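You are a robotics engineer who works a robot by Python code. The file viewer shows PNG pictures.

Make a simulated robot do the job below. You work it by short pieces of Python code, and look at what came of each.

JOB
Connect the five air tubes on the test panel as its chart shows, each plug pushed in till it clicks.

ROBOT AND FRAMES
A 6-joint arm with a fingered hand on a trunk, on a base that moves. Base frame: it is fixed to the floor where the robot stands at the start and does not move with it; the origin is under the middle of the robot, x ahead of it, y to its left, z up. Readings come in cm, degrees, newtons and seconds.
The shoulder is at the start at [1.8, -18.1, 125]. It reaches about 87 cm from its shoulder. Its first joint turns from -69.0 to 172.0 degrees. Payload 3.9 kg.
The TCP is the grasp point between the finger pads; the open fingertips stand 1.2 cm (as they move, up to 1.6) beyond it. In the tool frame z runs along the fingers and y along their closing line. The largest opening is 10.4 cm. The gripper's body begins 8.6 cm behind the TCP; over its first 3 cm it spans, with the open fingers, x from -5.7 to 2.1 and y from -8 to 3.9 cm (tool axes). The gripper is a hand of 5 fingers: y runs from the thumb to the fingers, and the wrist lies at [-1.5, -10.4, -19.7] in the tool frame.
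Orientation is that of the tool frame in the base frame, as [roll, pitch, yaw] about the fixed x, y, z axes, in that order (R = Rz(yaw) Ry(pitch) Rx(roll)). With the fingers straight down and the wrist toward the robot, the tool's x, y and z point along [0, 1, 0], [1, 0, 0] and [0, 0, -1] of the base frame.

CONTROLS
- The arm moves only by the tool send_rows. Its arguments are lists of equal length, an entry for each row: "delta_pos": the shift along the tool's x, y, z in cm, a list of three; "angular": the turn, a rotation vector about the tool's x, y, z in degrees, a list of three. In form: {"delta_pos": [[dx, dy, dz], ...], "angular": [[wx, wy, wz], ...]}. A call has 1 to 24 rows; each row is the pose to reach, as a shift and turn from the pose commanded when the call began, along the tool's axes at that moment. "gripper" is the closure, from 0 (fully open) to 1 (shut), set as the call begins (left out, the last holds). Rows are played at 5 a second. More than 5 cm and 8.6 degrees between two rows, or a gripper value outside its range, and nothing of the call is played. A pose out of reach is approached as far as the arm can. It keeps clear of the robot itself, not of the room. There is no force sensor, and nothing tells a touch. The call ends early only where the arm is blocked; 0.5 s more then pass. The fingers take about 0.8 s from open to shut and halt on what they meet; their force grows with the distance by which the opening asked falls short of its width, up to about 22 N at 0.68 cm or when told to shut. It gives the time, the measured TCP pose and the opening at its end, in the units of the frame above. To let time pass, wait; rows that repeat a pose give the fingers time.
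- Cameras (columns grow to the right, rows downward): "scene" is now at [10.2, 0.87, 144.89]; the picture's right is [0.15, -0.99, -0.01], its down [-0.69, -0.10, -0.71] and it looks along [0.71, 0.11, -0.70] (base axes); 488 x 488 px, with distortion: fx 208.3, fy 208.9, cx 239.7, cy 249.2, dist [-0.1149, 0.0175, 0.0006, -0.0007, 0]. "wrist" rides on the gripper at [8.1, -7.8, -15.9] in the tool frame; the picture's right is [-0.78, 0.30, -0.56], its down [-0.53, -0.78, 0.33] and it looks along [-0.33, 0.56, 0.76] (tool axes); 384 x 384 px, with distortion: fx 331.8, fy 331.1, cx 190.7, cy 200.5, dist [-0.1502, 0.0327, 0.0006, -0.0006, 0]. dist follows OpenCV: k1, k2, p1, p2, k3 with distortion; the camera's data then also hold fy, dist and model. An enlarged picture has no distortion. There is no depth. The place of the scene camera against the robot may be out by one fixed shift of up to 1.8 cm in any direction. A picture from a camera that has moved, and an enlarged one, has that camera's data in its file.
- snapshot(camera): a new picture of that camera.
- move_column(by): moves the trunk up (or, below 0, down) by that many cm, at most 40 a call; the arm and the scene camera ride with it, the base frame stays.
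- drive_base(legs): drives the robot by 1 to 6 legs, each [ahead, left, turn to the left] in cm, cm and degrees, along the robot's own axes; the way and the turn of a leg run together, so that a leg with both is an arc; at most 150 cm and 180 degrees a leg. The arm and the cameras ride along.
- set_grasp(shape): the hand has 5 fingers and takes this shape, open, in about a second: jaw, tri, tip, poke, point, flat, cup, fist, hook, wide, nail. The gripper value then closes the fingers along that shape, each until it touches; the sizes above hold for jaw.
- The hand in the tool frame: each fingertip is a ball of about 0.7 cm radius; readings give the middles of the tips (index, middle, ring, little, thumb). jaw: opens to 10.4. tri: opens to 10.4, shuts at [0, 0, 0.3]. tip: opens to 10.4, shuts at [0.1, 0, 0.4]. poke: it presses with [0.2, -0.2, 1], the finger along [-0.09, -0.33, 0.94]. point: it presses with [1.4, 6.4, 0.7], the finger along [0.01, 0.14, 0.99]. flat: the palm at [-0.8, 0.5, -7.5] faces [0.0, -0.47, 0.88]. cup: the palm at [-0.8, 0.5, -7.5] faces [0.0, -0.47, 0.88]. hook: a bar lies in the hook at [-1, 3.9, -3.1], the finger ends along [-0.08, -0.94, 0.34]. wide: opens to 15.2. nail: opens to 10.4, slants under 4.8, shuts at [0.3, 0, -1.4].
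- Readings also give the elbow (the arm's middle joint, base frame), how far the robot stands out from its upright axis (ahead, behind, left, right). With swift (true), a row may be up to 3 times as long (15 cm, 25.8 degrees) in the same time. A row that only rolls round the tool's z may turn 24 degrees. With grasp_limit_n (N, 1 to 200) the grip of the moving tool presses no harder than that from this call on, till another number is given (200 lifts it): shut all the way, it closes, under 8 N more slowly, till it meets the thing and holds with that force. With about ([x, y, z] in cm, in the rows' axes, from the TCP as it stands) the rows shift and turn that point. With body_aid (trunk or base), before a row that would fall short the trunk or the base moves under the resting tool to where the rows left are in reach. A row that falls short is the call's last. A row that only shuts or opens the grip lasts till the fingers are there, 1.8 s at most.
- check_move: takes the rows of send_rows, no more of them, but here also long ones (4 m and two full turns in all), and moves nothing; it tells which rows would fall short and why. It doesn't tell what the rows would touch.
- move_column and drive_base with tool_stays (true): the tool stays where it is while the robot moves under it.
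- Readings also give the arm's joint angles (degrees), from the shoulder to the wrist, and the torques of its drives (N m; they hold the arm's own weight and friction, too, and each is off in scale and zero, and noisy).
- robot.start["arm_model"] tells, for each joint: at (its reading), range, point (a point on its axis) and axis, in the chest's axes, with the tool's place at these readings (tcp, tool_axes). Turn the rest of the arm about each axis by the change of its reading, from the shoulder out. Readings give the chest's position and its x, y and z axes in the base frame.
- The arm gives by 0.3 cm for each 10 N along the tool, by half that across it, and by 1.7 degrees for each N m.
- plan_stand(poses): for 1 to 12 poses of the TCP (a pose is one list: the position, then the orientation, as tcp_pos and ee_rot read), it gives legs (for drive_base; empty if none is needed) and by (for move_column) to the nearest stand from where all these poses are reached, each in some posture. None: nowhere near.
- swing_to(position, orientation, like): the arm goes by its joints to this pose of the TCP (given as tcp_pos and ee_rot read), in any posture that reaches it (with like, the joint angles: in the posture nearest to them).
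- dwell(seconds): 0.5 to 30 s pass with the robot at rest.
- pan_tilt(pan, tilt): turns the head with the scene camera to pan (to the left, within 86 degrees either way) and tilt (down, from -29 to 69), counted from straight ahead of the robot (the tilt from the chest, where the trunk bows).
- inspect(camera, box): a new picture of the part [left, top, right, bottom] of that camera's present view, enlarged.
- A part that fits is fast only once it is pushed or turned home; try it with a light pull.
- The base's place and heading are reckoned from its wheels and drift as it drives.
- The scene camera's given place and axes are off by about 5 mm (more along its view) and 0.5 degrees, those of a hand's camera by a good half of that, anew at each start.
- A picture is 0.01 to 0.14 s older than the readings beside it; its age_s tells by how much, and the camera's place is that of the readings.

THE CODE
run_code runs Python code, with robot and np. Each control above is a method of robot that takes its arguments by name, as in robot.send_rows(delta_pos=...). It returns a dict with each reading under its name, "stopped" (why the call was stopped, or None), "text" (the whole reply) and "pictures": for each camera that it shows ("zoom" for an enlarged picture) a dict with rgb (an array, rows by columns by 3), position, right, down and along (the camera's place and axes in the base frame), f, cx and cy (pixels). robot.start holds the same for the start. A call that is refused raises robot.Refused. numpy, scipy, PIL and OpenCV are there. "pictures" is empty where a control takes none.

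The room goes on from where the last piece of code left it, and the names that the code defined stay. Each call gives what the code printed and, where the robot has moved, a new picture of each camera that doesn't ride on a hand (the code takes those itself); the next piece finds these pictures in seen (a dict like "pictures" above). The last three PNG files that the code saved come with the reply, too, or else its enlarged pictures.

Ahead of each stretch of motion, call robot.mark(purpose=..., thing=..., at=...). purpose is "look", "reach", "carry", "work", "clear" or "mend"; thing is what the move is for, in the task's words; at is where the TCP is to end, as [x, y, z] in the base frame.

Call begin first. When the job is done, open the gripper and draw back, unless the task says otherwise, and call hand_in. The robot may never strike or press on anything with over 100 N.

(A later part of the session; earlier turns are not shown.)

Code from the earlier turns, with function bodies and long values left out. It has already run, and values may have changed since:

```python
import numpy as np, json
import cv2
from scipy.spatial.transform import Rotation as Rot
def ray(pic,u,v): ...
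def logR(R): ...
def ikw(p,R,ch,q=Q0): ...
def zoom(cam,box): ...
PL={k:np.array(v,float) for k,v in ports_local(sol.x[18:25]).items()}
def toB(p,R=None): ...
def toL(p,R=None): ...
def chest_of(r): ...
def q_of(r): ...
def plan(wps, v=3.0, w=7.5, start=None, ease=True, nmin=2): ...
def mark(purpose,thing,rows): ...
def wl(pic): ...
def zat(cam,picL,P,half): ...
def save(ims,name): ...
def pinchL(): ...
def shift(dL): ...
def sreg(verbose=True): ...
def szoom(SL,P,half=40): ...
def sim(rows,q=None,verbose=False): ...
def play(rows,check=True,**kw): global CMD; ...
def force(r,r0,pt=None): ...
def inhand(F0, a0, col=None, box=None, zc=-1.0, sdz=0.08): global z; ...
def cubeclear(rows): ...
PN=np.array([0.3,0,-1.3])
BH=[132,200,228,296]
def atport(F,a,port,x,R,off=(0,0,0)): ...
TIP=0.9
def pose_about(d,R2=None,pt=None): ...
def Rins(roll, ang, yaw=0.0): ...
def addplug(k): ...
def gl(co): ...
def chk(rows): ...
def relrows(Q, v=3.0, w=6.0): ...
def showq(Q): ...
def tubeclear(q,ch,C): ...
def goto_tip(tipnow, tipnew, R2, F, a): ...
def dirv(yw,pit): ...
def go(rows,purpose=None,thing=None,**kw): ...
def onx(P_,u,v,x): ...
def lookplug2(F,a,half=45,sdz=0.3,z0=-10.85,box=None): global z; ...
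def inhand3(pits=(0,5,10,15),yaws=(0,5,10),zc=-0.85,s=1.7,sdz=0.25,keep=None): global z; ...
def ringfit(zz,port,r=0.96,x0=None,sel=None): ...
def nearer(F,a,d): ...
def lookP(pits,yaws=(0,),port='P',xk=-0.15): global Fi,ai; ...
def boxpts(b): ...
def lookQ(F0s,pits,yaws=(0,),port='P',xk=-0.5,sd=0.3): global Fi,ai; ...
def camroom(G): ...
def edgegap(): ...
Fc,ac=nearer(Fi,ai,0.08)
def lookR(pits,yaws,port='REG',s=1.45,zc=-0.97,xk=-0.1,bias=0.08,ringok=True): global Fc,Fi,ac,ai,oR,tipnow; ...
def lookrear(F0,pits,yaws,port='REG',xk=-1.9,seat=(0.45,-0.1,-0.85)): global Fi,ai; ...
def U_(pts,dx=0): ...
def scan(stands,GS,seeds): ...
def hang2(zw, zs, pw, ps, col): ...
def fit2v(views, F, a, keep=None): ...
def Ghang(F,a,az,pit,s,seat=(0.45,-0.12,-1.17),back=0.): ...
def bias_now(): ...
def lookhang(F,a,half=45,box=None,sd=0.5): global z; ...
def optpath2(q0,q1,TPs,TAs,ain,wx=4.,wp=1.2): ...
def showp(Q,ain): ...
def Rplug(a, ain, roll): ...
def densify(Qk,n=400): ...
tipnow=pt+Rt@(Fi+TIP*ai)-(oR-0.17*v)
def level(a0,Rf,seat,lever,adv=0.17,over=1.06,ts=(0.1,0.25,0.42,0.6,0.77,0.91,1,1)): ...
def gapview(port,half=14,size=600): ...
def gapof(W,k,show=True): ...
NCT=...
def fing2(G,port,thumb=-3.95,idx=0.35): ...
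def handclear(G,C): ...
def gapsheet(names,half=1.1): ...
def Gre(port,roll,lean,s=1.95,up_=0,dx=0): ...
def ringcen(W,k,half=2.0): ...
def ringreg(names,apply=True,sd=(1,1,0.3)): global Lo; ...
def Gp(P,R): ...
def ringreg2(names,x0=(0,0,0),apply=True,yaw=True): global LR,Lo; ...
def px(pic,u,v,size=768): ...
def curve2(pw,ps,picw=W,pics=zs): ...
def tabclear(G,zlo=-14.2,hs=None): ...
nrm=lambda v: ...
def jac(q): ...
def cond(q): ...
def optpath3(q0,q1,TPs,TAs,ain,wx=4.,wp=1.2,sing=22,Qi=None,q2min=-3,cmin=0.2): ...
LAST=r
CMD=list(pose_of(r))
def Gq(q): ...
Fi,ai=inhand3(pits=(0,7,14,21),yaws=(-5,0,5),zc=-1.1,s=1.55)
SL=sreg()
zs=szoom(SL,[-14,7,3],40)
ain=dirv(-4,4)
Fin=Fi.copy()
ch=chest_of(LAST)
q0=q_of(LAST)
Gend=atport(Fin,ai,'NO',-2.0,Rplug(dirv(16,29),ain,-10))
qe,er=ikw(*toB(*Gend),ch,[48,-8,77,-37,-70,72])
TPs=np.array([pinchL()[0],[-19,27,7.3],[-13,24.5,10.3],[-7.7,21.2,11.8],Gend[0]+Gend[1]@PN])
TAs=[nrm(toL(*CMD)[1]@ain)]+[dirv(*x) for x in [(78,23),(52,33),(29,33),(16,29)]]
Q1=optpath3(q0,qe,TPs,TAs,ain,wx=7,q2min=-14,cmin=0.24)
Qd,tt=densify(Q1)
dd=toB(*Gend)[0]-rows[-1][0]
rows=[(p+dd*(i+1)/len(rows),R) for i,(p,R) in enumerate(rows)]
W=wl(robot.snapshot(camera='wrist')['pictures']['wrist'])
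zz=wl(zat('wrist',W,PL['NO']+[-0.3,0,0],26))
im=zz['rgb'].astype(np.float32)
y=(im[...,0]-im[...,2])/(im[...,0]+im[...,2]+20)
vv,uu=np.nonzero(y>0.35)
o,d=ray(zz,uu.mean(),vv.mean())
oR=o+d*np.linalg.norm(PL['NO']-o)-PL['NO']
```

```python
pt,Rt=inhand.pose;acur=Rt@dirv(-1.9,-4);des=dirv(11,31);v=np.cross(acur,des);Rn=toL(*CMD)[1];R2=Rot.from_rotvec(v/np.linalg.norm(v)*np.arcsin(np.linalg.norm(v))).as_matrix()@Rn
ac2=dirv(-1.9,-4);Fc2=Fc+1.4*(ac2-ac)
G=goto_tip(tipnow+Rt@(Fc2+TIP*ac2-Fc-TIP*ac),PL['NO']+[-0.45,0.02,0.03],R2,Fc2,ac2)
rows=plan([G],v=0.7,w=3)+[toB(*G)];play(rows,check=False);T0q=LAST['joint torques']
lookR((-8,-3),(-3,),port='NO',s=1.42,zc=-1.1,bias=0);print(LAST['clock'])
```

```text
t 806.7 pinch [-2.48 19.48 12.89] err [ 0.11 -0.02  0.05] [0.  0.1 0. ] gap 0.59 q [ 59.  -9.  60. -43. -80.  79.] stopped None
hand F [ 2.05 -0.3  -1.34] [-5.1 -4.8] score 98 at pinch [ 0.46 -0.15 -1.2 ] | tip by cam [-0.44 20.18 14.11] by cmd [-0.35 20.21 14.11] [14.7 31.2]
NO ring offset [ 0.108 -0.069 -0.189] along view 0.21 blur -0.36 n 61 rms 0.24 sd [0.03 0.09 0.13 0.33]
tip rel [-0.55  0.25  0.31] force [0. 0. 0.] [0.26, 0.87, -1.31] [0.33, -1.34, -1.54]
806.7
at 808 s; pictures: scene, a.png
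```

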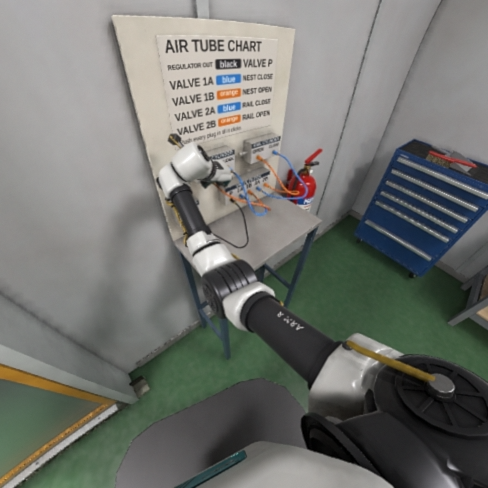

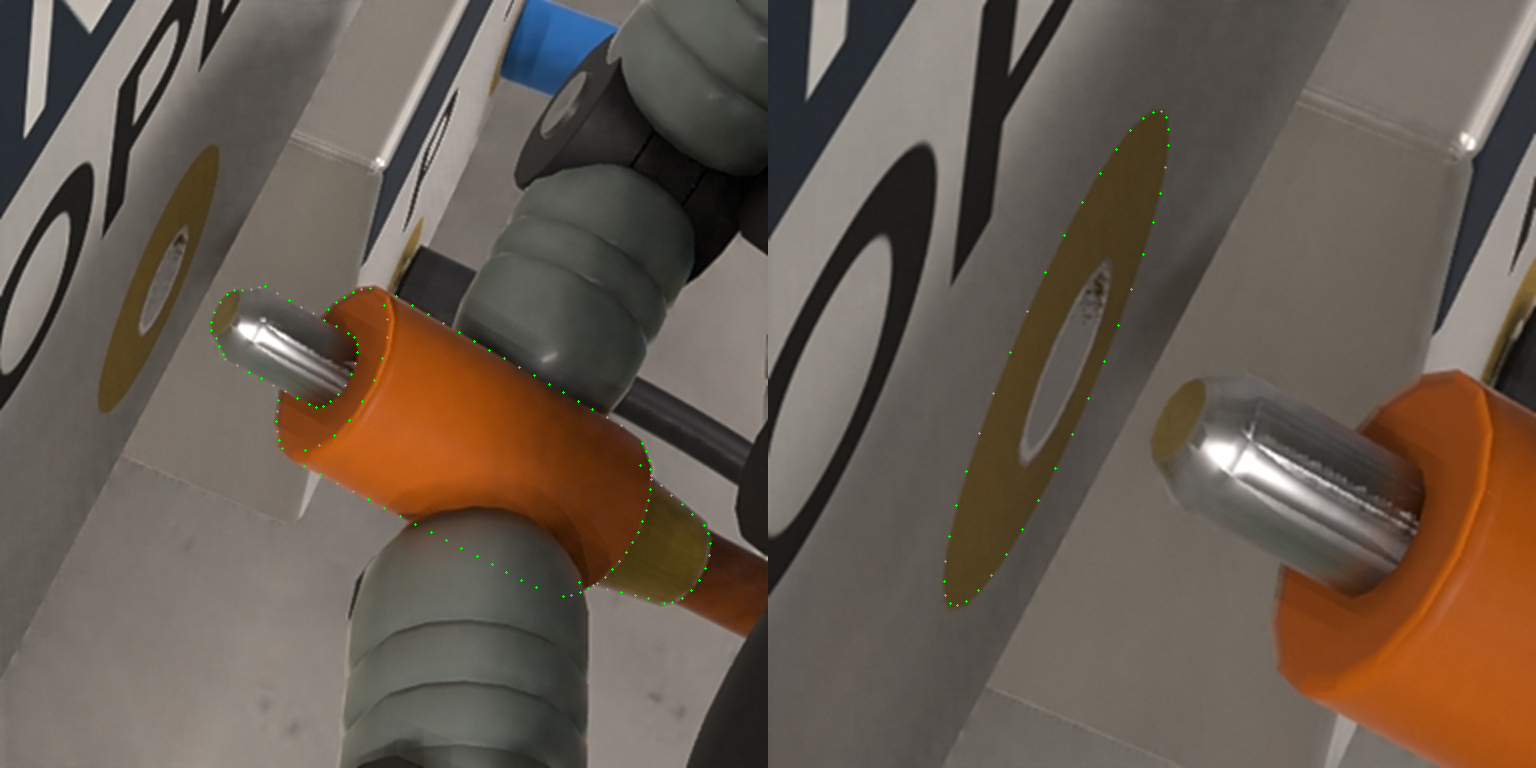

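```python
mark('work','orange plug into NEST OPEN',[shift([1.9,-0.16,0.8])])
rows=[shift([0.05,-0.1,-0.12]),shift([0.15,-0.17,-0.19]),shift([0.35,-0.17,-0.19]),shift([0.55,-0.17,-0.18]),shift([0.75,-0.17,-0.16]),shift([0.75,-0.17,-0.16])]
play(rows,check=False)
lookrear(1.6,(-8,-3),(-4,),port='NO',xk=-0.3,seat=(0.45,-0.15,-1.15));print(LAST['clock'])
```

```text
t 809.4 pinch [-1.91 19.27 12.71] err [-0.07 -0.06  0.03] [0.  0.2 0. ] gap 0.59 q [ 60.  -9.  57. -43. -79.  80.] stopped None
   [ 1.98 -0.37 -1.44] [-7.6 -7.6] 74.3
   [ 1.98 -0.37 -1.44] [-7.6 -7.6] 74.2
   [ 1.98 -0.37 -1.44] [-7.6 -7.6] 74.2
seat [ 0.45 -0.17 -1.23] | local F [-0.54 -0.27 -0.35] tip [ 0.18 -0.03  0.14] [18.2 33.2] force [ 3.7 -1.2  1. ] [0.26, 0.87, -1.31] [0.24, -1.28, -1.54]
809.4
at 810 s; pictures: scene, a.png
```

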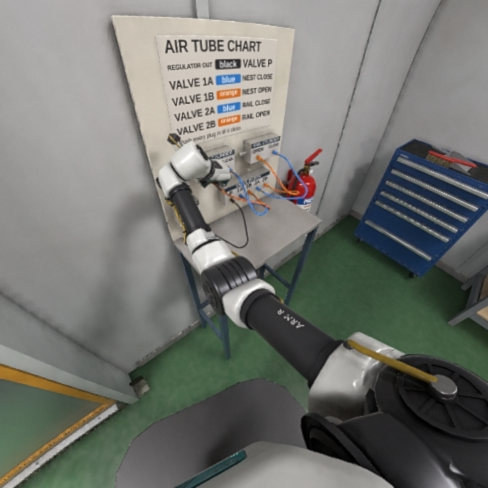

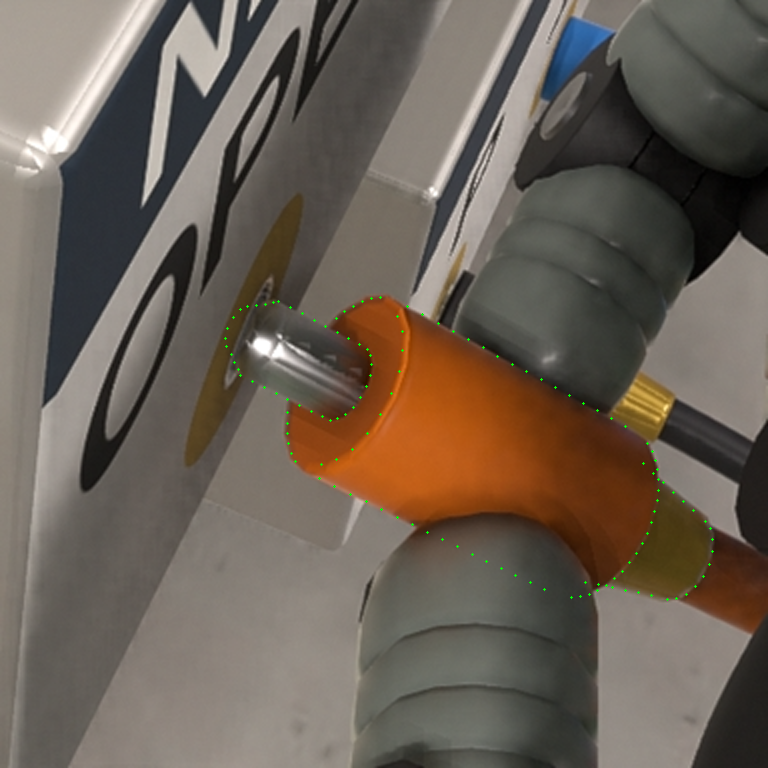

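```python
seat_=np.array([0.45,-0.17,-1.23])
rows=level(dirv(18,33.5),Rins(-10,19),seat_,2.35);print(cubeclear(rows),toL(rows[-1][0]+rows[-1][1]@seat_).round(2))
play(rows,check=False,gripper=1,grasp_limit_n=13)
lookrear(1.6,(8,14,20),(-3,2),port='NO',xk=-1.2,seat=(0.45,-0.12,-1.1));print(LAST['clock'])
```

```text
(2.8593109175332323, 'panel') [-2.01 20.15 14.04]
t 811.4 pinch [-2.16 19.82 13.81] err [ 0.   -0.17 -0.28] [ 0.1  0.5 -0.2] gap 0.58 q [ 68. -10.  44. -49. -85.  82.] stopped None
   [ 1.83 -0.2  -0.75] [-5.2 10.5] 44.0
   [ 1.84 -0.2  -0.77] [-5.4 10. ] 44.0
   [ 1.83 -0.2  -0.75] [-5.2 10.5] 44.0
seat [ 0.45 -0.07 -1.01] | local F [-0.7  -0.04  0.06] tip [0.19 0.06 0.17] [6.1 7. ] force [2.1 3.5 3.7] [0.26, 0.87, -1.31] [0.24, -1.28, -1.54]
811.4
at 811 s; pictures: scene, a.png
```

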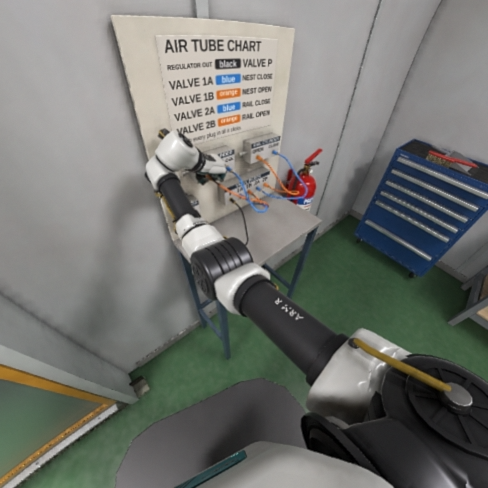

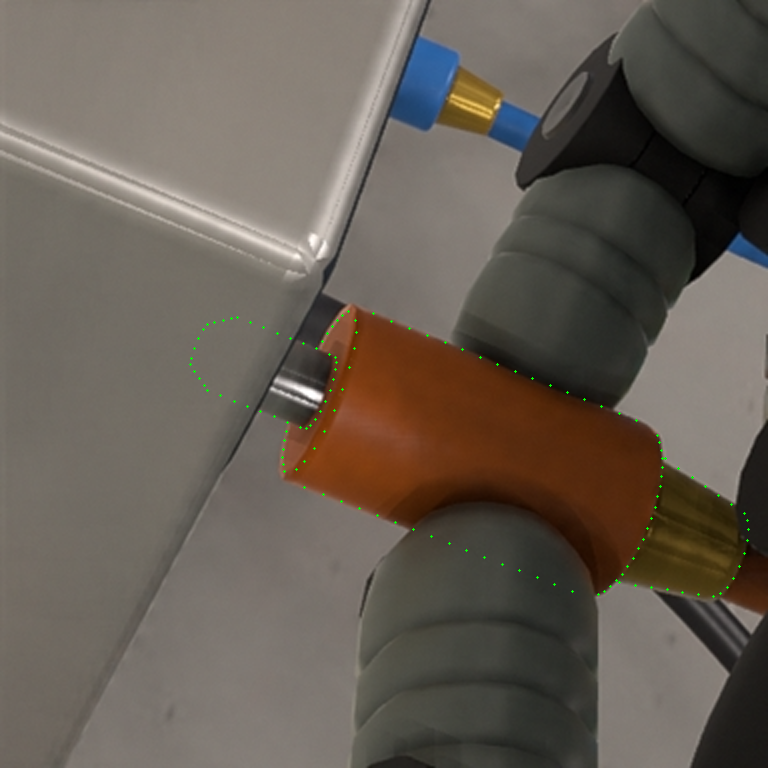

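```python
rows=[shift([0.15,0.02,0.04]),shift([0.35,0.04,0.08]),shift([0.55,0.04,0.08]),shift([0.8,0.04,0.06]),shift([0.8,0.04,0.06])]
play(rows,check=False,gripper=1,grasp_limit_n=18)
lookrear(1.4,(10,15,20),(-3,2),port='NO',xk=-0.9,seat=(0.45,-0.1,-1.05));print(LAST['clock'])
```

```text
t 812.5 pinch [-1.81 19.89 13.93] err [-0.44 -0.14 -0.22] [-0.1  0.4 -0.6] gap 0.61 q [ 70. -10.  40. -49. -84.  84.] stopped None
   [ 1.63 -0.17 -0.74] [-6.2 13. ] 35.1
   [ 1.63 -0.17 -0.74] [-6.2 13.1] 35.0
   [ 1.63 -0.17 -0.74] [-6.1 13.1] 34.9
seat [ 0.45 -0.04 -1.01] | local F [-0.27 -0.14 -0.01] tip [ 0.62 -0.03  0.06] [6.6 4.4] force [11.9  2.3  3.3] [0.26, 0.87, -1.31] [0.16, -1.19, -1.52]
812.5
at 813 s; pictures: scene, a.png
```

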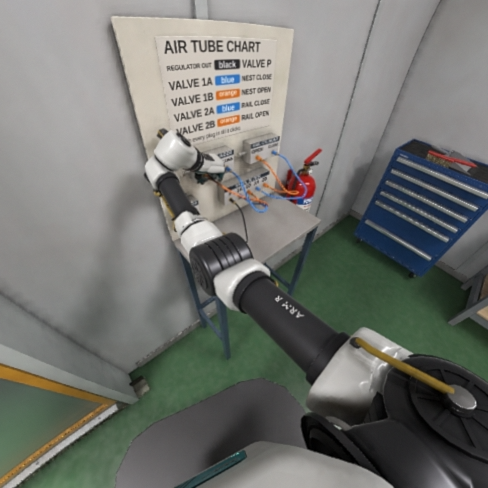

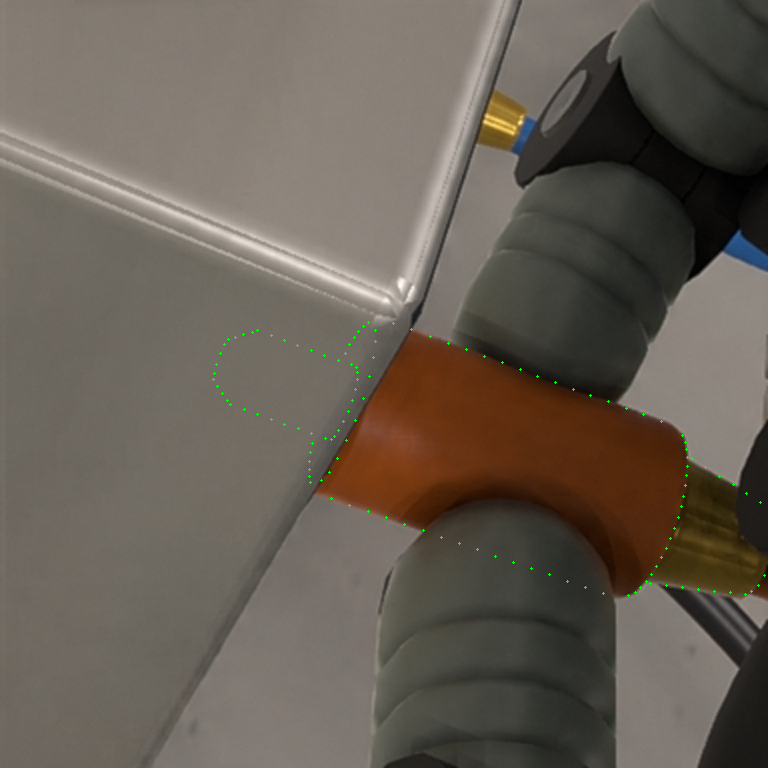

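```python
rows=[shift([0.05,0.08,0.05]),shift([0.2,0.14,0.08]),shift([0.35,0.16,0.08]),shift([0.35,0.16,0.08])]
play(rows,check=False,gripper=1,grasp_limit_n=21)
lookrear(1.15,(12,17),(-3,1),port='NO',xk=-0.9,seat=(0.45,-0.1,-1.0));print(LAST['clock'])
```

```text
t 813.8 pinch [-1.33 19.78 14.02] err [-0.31 -0.41 -0.21] [-0.1  0.2 -0.5] gap 0.59 q [ 71. -10.  38. -48. -83.  85.] stopped None
   [ 1.61  0.02 -0.8 ] [ 2.7 13.7] 17.3
   [ 1.65 -0.22 -1.16] [-7.8 -2.3] 17.3
   [ 1.64  0.02 -0.85] [ 3.  13.2] 16.2
seat [ 0.45 -0.03 -1.08] | local F [-0.06 -0.16  0.13] tip [ 0.84 -0.19  0.22] [-2.3  5.5] force [10.4  2.7  3.5] [0.38, 0.87, -1.36] [0.16, -1.16, -1.6]
813.8
at 814 s; pictures: scene, a.png
```

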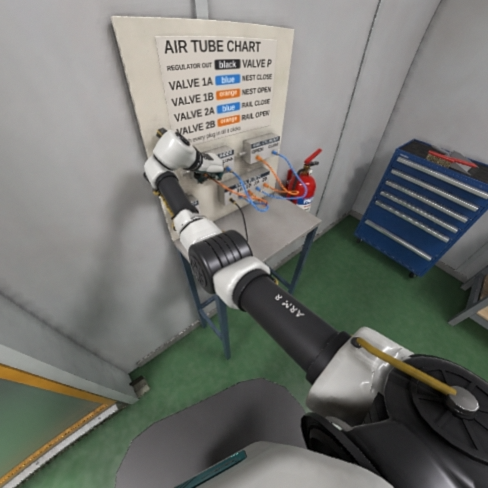

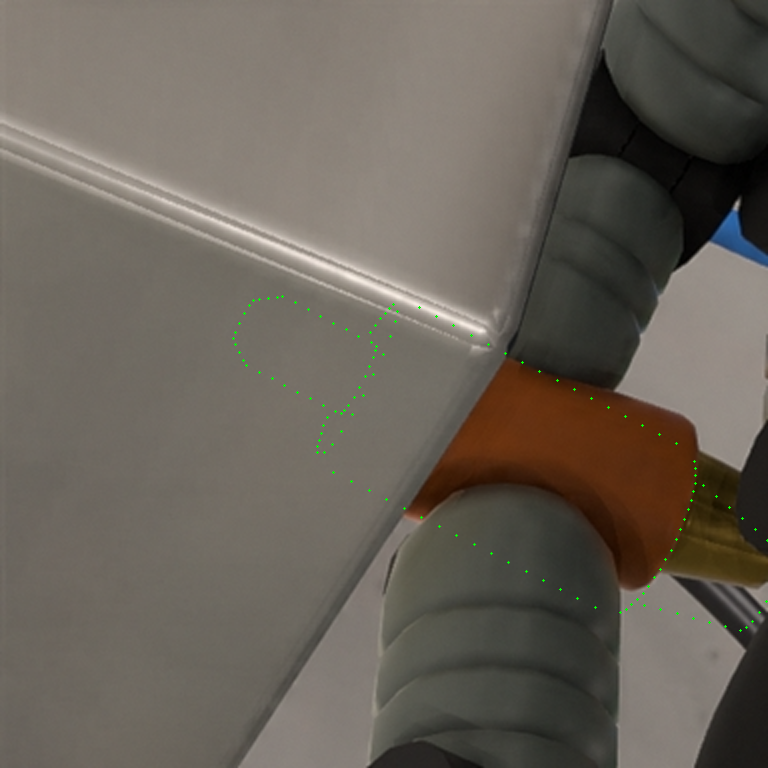

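```python
seat_=np.array([0.4,-0.1,-1.05])
rows=[toB(*pose_about([0.05*t,-0.08*t,-0.03*t],Rins(-10,19+6.5*t),seat_)) for t in (0.3,0.65,1,1)]
play(rows,check=False);print('force',force(LAST,T0q)[0],LAST['fingertips'][0],LAST['fingertips'][4])
ims=gapsheet(['NO','NC']);save([cv2.resize(zoom('wrist',BH)['rgb'],(550,550))]+ims,'a.png')
```

```text
t 814.6 pinch [-1.34 19.88 14.06] err [-0.36 -0.23 -0.12] [ 0.   0.5 -0.5] gap 0.57 q [ 66. -10.  47. -48. -80.  85.] stopped None
force [9.8 1.7 3.4] [0.38, 0.87, -1.36] [0.16, -1.16, -1.6]
camera [-0.1 30.5 29.3]
NO angle 0.4
NC angle 0.3
at 815 s; pictures: scene, a.png
```

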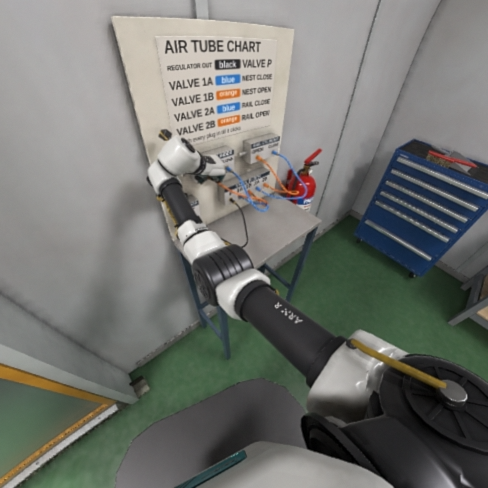

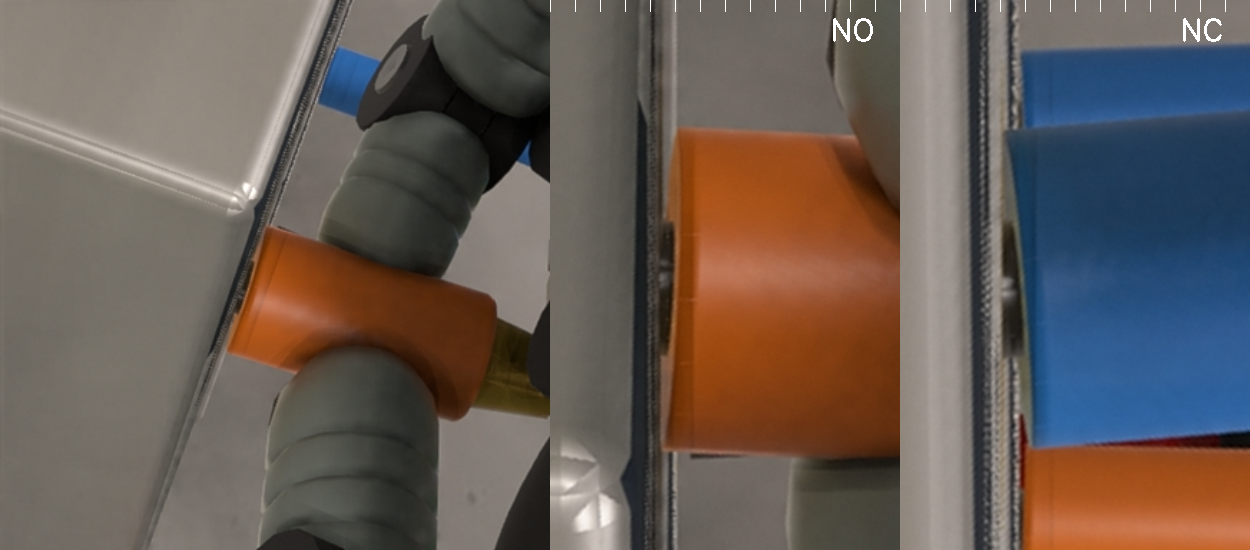

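```python
play([shift([-0.4,-0.05,-0.04]),shift([-0.8,-0.12,-0.1]),shift([-1.15,-0.18,-0.15]),shift([-1.15,-0.18,-0.15])],check=False)
print('force',force(LAST,T0q)[0],LAST['fingertips'][0],LAST['fingertips'][4]);ims=gapsheet(['NO','NC'])
save([cv2.resize(zoom('wrist',BH)['rgb'],(550,550))]+ims,'a.png')
```

```text
t 815.6 pinch [-1.69 20.03 13.9 ] err [ 0.45  0.11 -0.13] [0.  0.2 0.1] gap 0.54 q [ 64. -11.  52. -48. -82.  83.] stopped None
force [-9.3  2.5  2.1] [0.47, 0.91, -1.45] [0.46, -1.17, -1.43]
camera [-0.6 30.5 29.1]
NO angle 1.8
NC angle 1.3
at 816 s; pictures: scene, a.png
```

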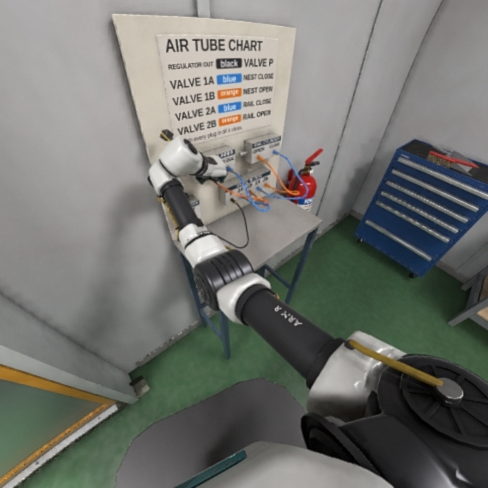

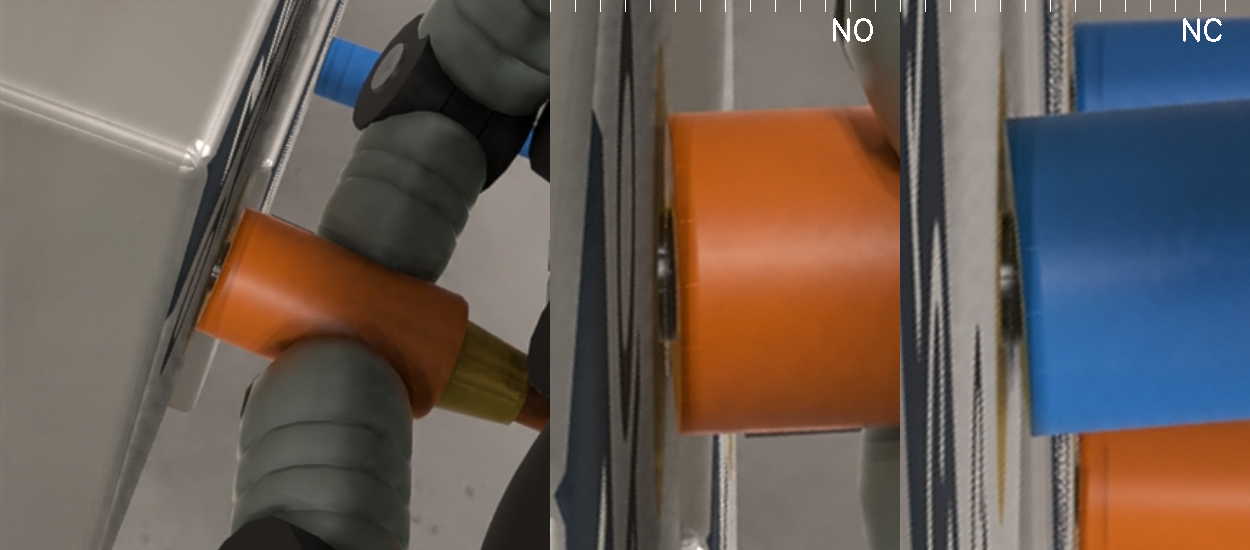

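```python
r1=[shift([0.48,0,-0.03])]*3;p0,R0=toL(*r1[-1]);P0=p0+R0@PN
wps=[(p0+[-0.45,0.15,1.3],R0),Gp(P0+[-1.6,0.8,3.2],Rins(-7,25))]
rows=plan(wps,start=r1[-1],v=1.5);sim(rows);print(cubeclear(rows))
mark('clear','orange plug in NEST OPEN',rows);play(r1,check=False,gripper=0.8);play(rows,check=False);addplug('NO')
W=wl(robot.snapshot(camera='wrist')['pictures']['wrist']);save([cv2.resize(W['rgb'],(900,900))],'b.png')
ims=gapsheet(['NO','NC','RO','RC','P']);save(ims,'a.png');ims=gapsheet(['1A','1B','2A','2B']);save(ims,'c.png')
```

```text
rows 4 clear (1.9, 'pip', 'nest') margin 13 err 0.01 maxdq 3 q2max -10 q [ 65. -10.  58. -45. -88.  79.] OK
(4.646292211599826, 'panel')
t 816.6 pinch [-1.7  19.79 13.94] err [-0.04 -0.13 -0.06] [-0.1  0.2 -0.2] gap 2.1 q [ 64. -10.  50. -48. -81.  84.] stopped None
t 817.9 pinch [-3.2  20.73 16.99] err [ 0.07  0.   -0.21] [-0.1  0.1 -0.2] gap 2.14 q [ 66. -11.  56. -45. -88.  80.] stopped None
camera [-1.8 30.5 32.9]
NO angle 4.9
NC angle 3.9
RO angle 2.7
RC angle 2.2
P angle 2.7
camera [-1.8 30.5 32.9]
1A angle 2.5
1B angle 2.3
2A angle 2.2
2B angle 2.0
at 818 s; pictures: scene, b.png, a.png, c.png
```

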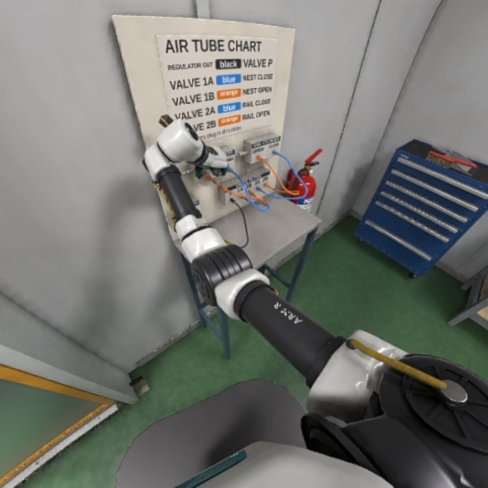

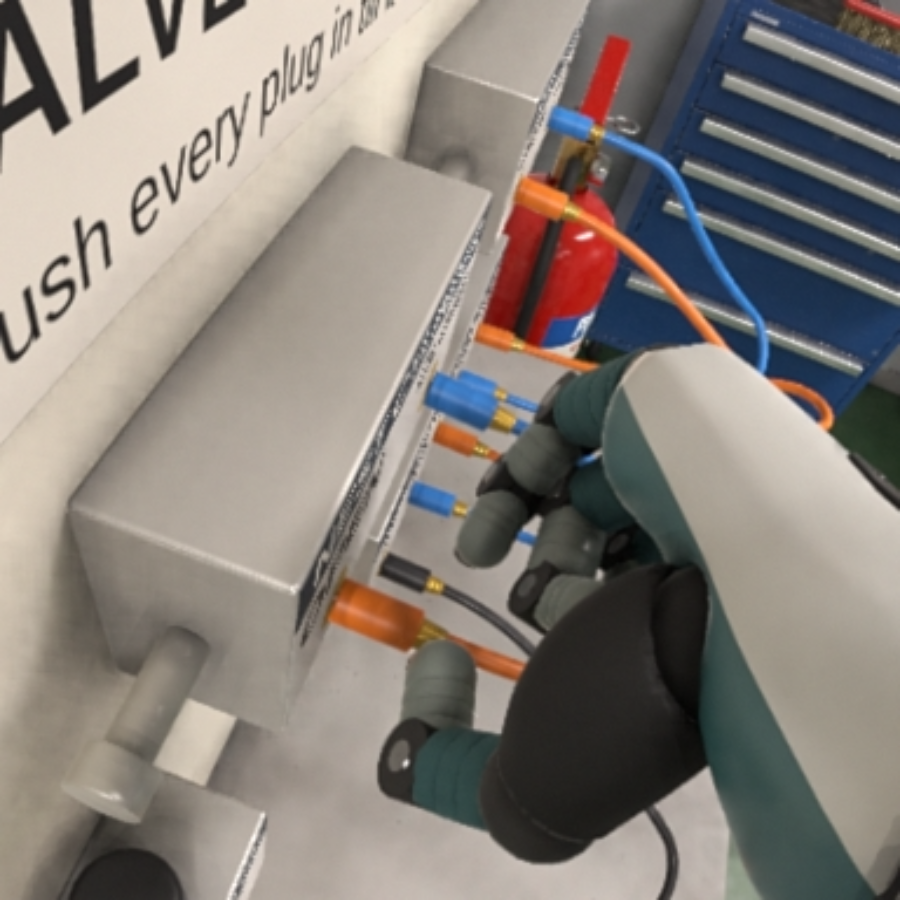

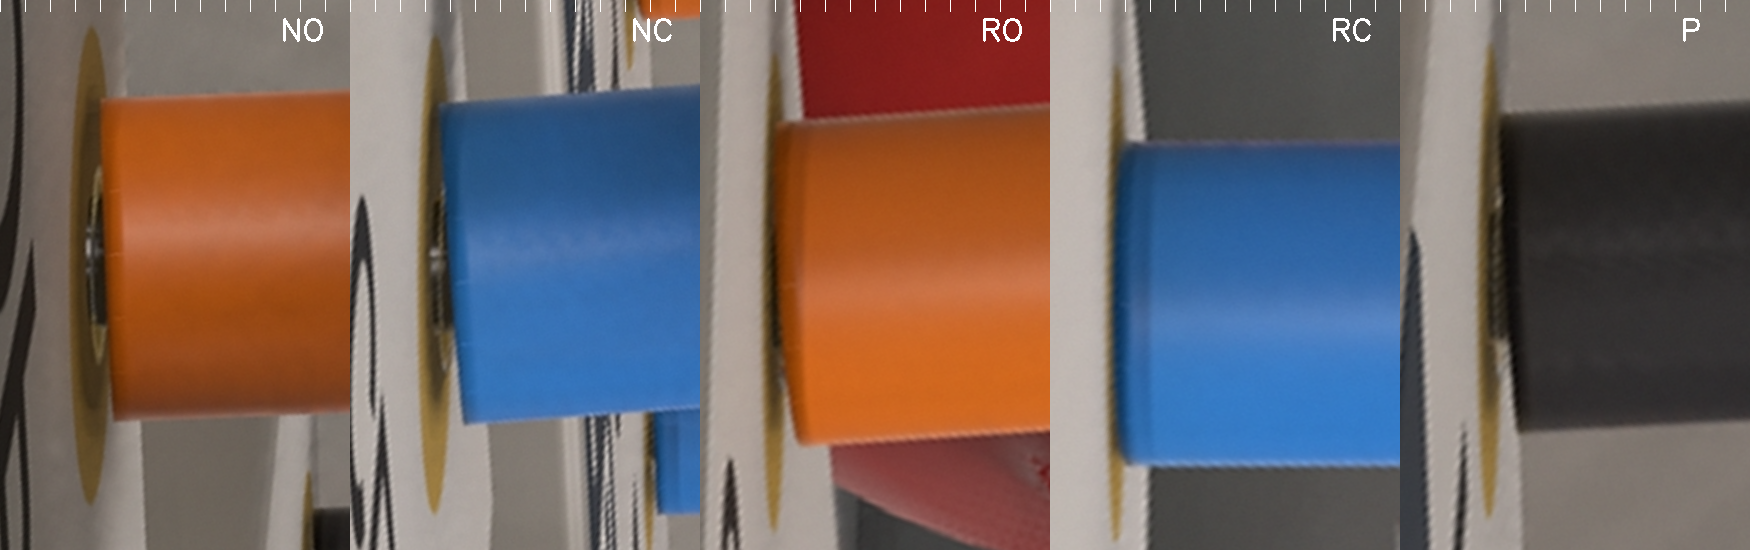

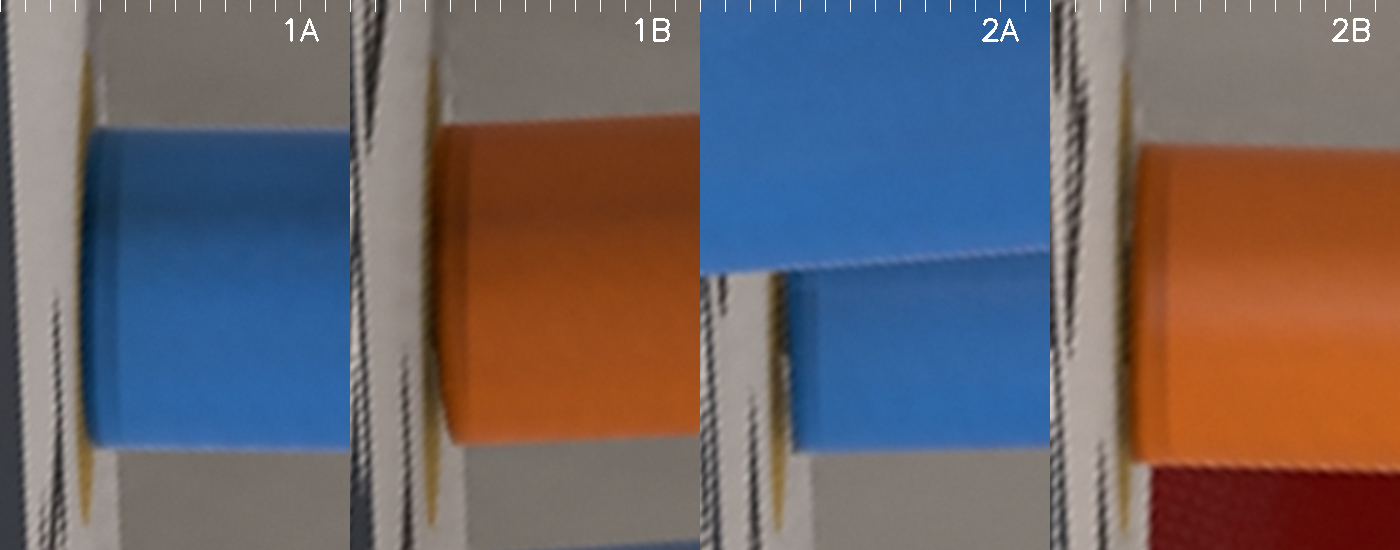

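```python
rows=plan([Gp([-5.2,24.5,19],Rins(6,25))],v=2.0,w=5);print(cubeclear(rows))
go(rows,'clear','orange plug in NEST OPEN',gripper=0.5)
W=wl(robot.snapshot(camera='wrist')['pictures']['wrist'])
ims=gapsheet(['REG','P','NO']);save([cv2.resize(W['rgb'],(550,550))]+ims,'a.png')
```

```text
(6.261471266755077, 'panel')
rows 4 clear (3.6, 'pip', 'nest') margin 12 err 0.01 maxdq 4 q2max -11 q [  67.  -11.   64.  -35. -101.   79.] OK
t 819.0 pinch [-5.19 24.59 18.92] err [ 0.01  0.09 -0.08] [ 0.  -0.  -0.2] gap 5.17 q [  67.  -12.   64.  -35. -101.   80.] stopped None
camera [-4.  30.3 36.5]
REG angle 6.3
P angle 5.5
NO angle 9.2
at 819 s; pictures: scene, a.png
```

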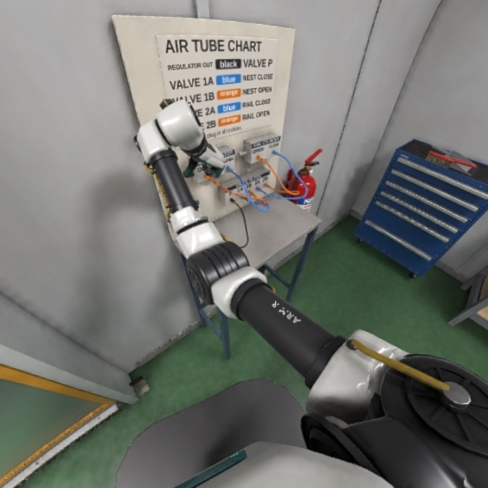

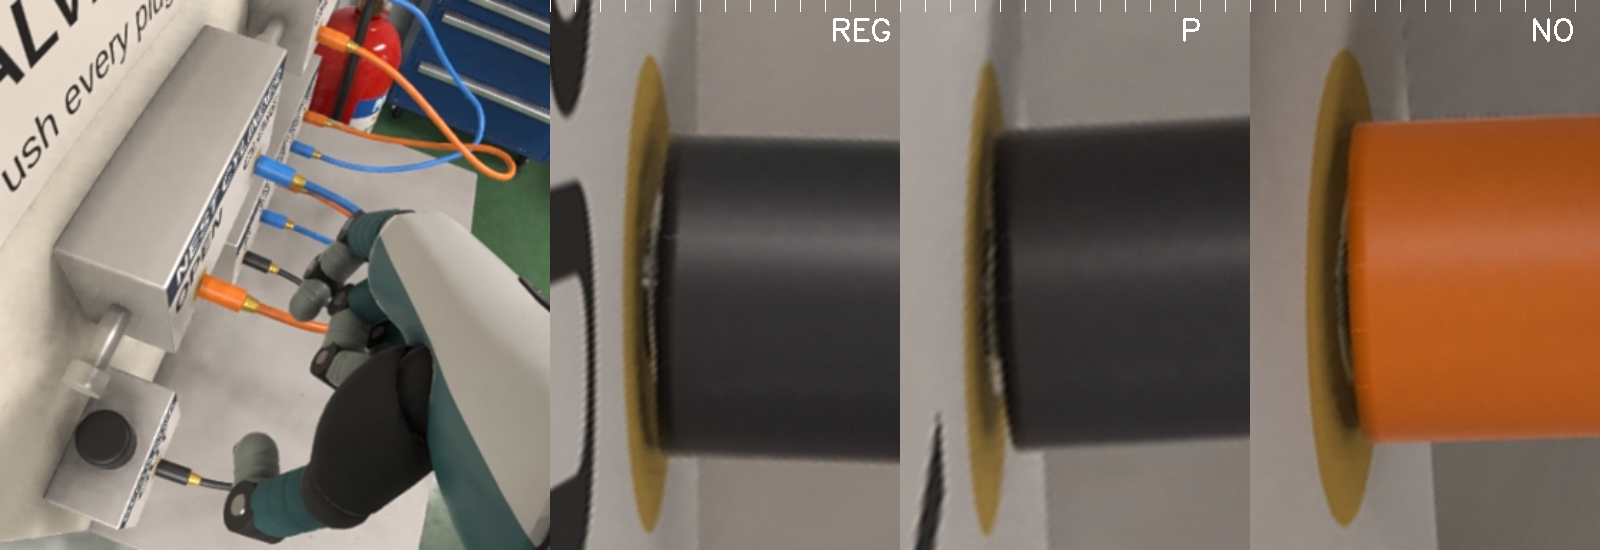

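```python
ch=chest_of(LAST);q0=q_of(LAST);q1=np.array([14,4,118,-45,-90,60.]);qm=np.array([48,-6,98,-40,-101,72.])
Qd,_=densify(np.array([q0,qm,q1]));showq(Qd[::57]);print(min(tubeclear(q,ch,NCT) for q in Qd[::8]),min(cond(q) for q in Qd[::20]),max(cond(q) for q in Qd[::20]))
rows,Qs=relrows(Qd,v=3.5,w=7)
go(rows,'clear','test panel',gripper=0)
SL=sreg(False);zs=szoom(SL,[-7,6,5],62);zc=szoom(SL,[5,5,42],70);save([zs['rgb']],'a.png');save([zc['rgb']],'b.png')
```

```text
[-5. 25. 19.] cam [-4. 31. 38.] wrist [-15.  34.  36.] [  67.  -12.   64.  -35. -101.   80.] (np.float64(5.3), 'pip', 'nest')
   [-8. 23. 21.] cam [-8. 30. 39.] wrist [-18.  33.  37.] [  63.  -11.   75.  -37. -101.   78.] (np.float64(8.5), 'pip', 'nest')
   [-11.  21.  21.] cam [-12.  29.  39.] wrist [-22.  32.  35.] [  58.   -9.   85.  -38. -101.   76.] (np.float64(11.5), 'pip', 'plugNO')
   [-14.  19.  19.] cam [-16.  28.  37.] wrist [-26.  31.  33.] [  52.   -7.   94.  -39. -101.   73.] (np.float64(13.9), 'pip', 'plugNO')
   [-18.  17.  17.] cam [-19.  27.  33.] wrist [-29.  30.  30.] [  44.   -5.  101.  -41. -101.   71.] (np.float64(16.4), 'pip', 'plugNC')
   [-22.  16.  13.] cam [-22.  27.  29.] wrist [-32.  29.  26.] [ 36.  -2. 108. -42. -98.  67.] (np.float64(19.6), 'elbow', 'table')
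   [-27.  14.   9.] cam [-25.  27.  24.] wrist [-35.  29.  22.] [ 25.   1. 114. -44. -95.  64.] (np.float64(22.2), 'cam', 'plugNO')
   [-31.  13.   5.] cam [-28.  28.  18.] wrist [-39.  29.  17.] [ 14.   4. 118. -45. -90.  60.] (np.float64(19.9), 'thumb', 'table')
(12.2, 'pip') -0.51 -0.377
rows 12 clear (6.6, 'pip', 'nest') margin 12 err 0.00 maxdq 10 q2max 5 q [ 14.   5. 118. -43. -91.  60.] OK
t 821.9 pinch [-31.58  13.08   4.81] err [-0.02  0.23 -0.04] [-0.1 -0.2 -0.1] gap 9.54 q [ 15.   4. 118. -45. -90.  59.] stopped None
at 824 s; pictures: scene, a.png, b.png
```

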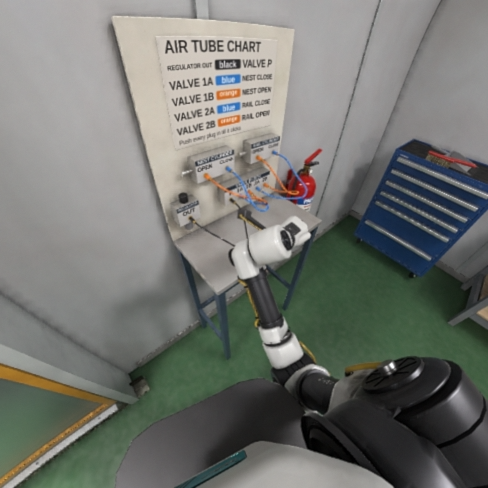

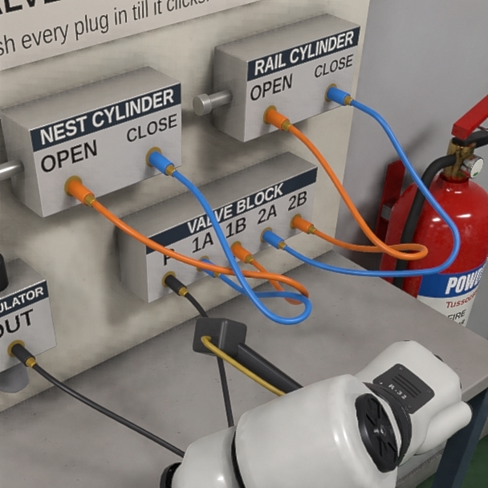

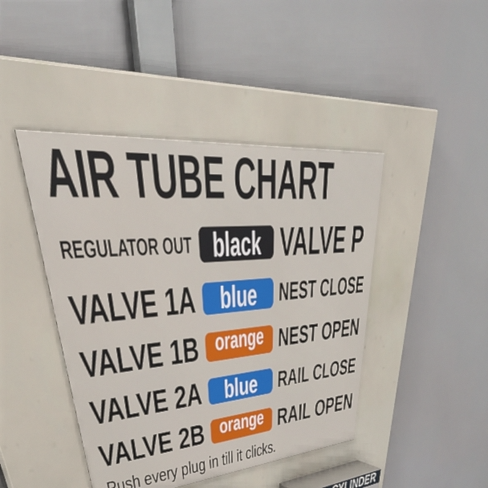

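```python
def portsheet():
    SL=sreg(False);return [szoom(SL,c,41)['rgb'] for c in ([-2,22,7],[-2,-2,7])]
A=portsheet();r=robot.dwell(seconds=8);LAST=r;B=portsheet()
print(r['clock'],r['finger_gap'],[float(np.percentile(np.abs(cv2.GaussianBlur(a.astype(np.float32)-b,(0,0),2)).max(2),99.9)) for a,b in zip(A,B)])
save([cv2.resize(b,(900,900),interpolation=cv2.INTER_CUBIC) for b in B],'a.png')
```

```text
836.1 9.54 [0.9914717078208923, 1.0109853744506836]
at 838 s; pictures: scene, a.png
```

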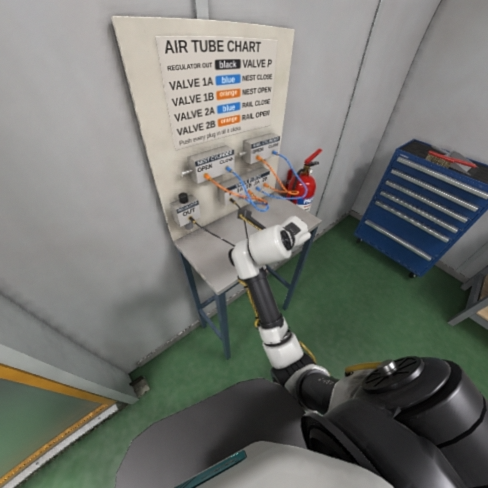

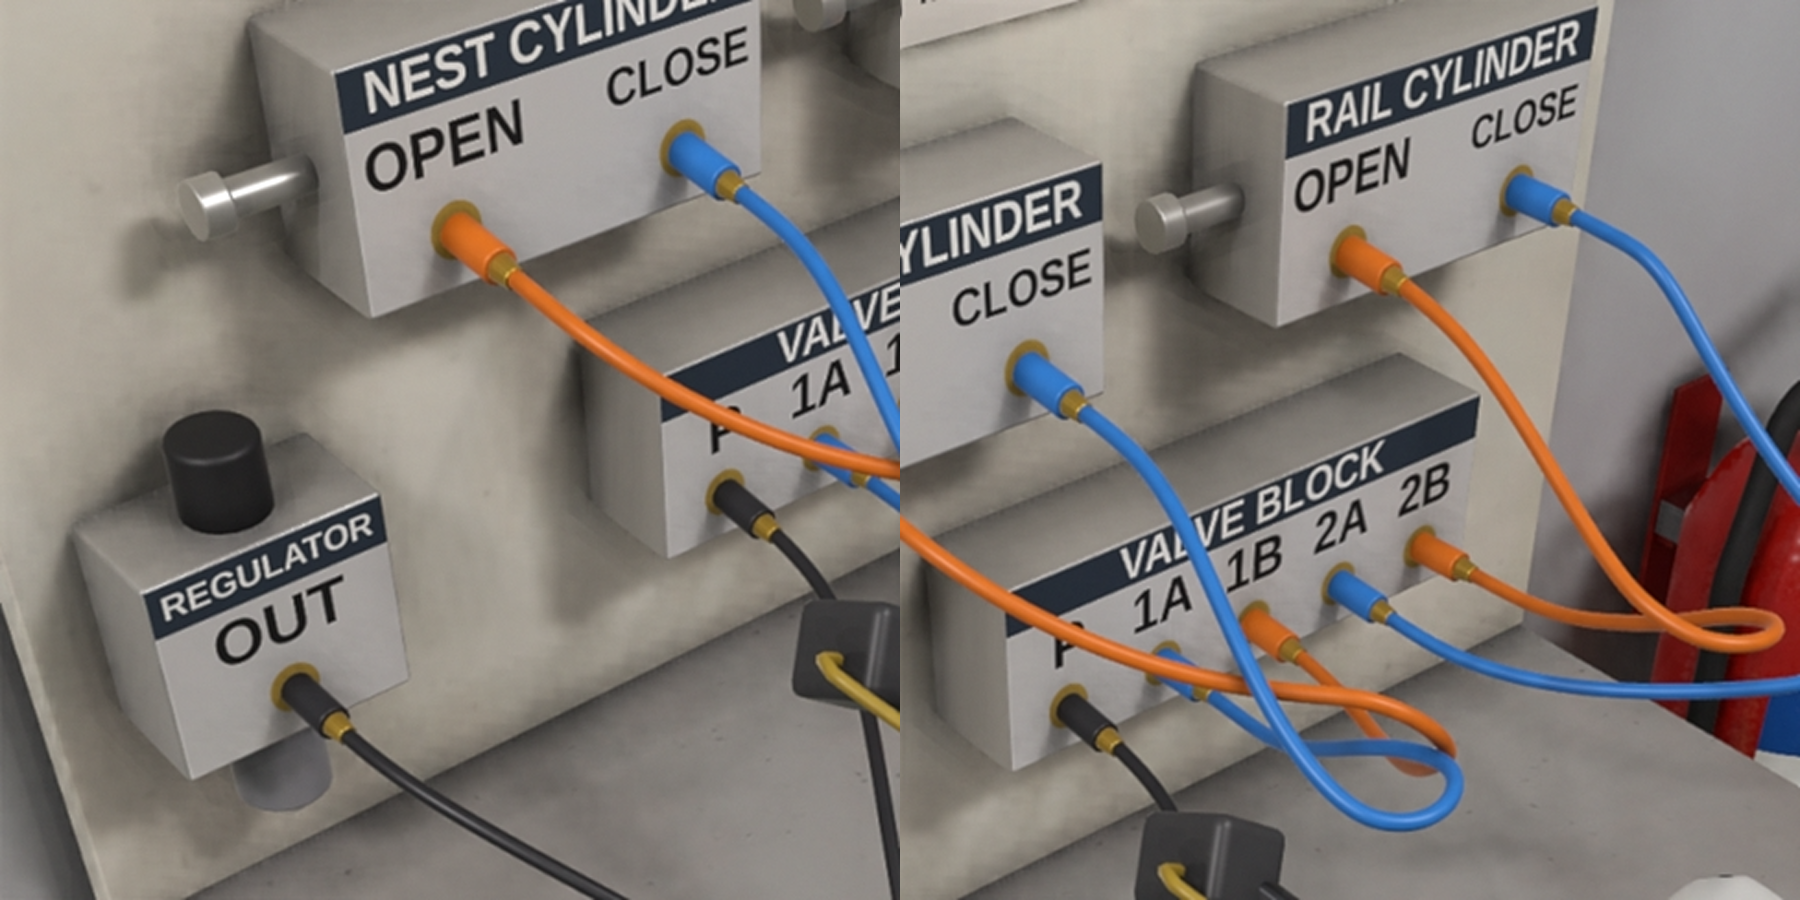

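Request:
hand_in()

```text
Handed in.
```

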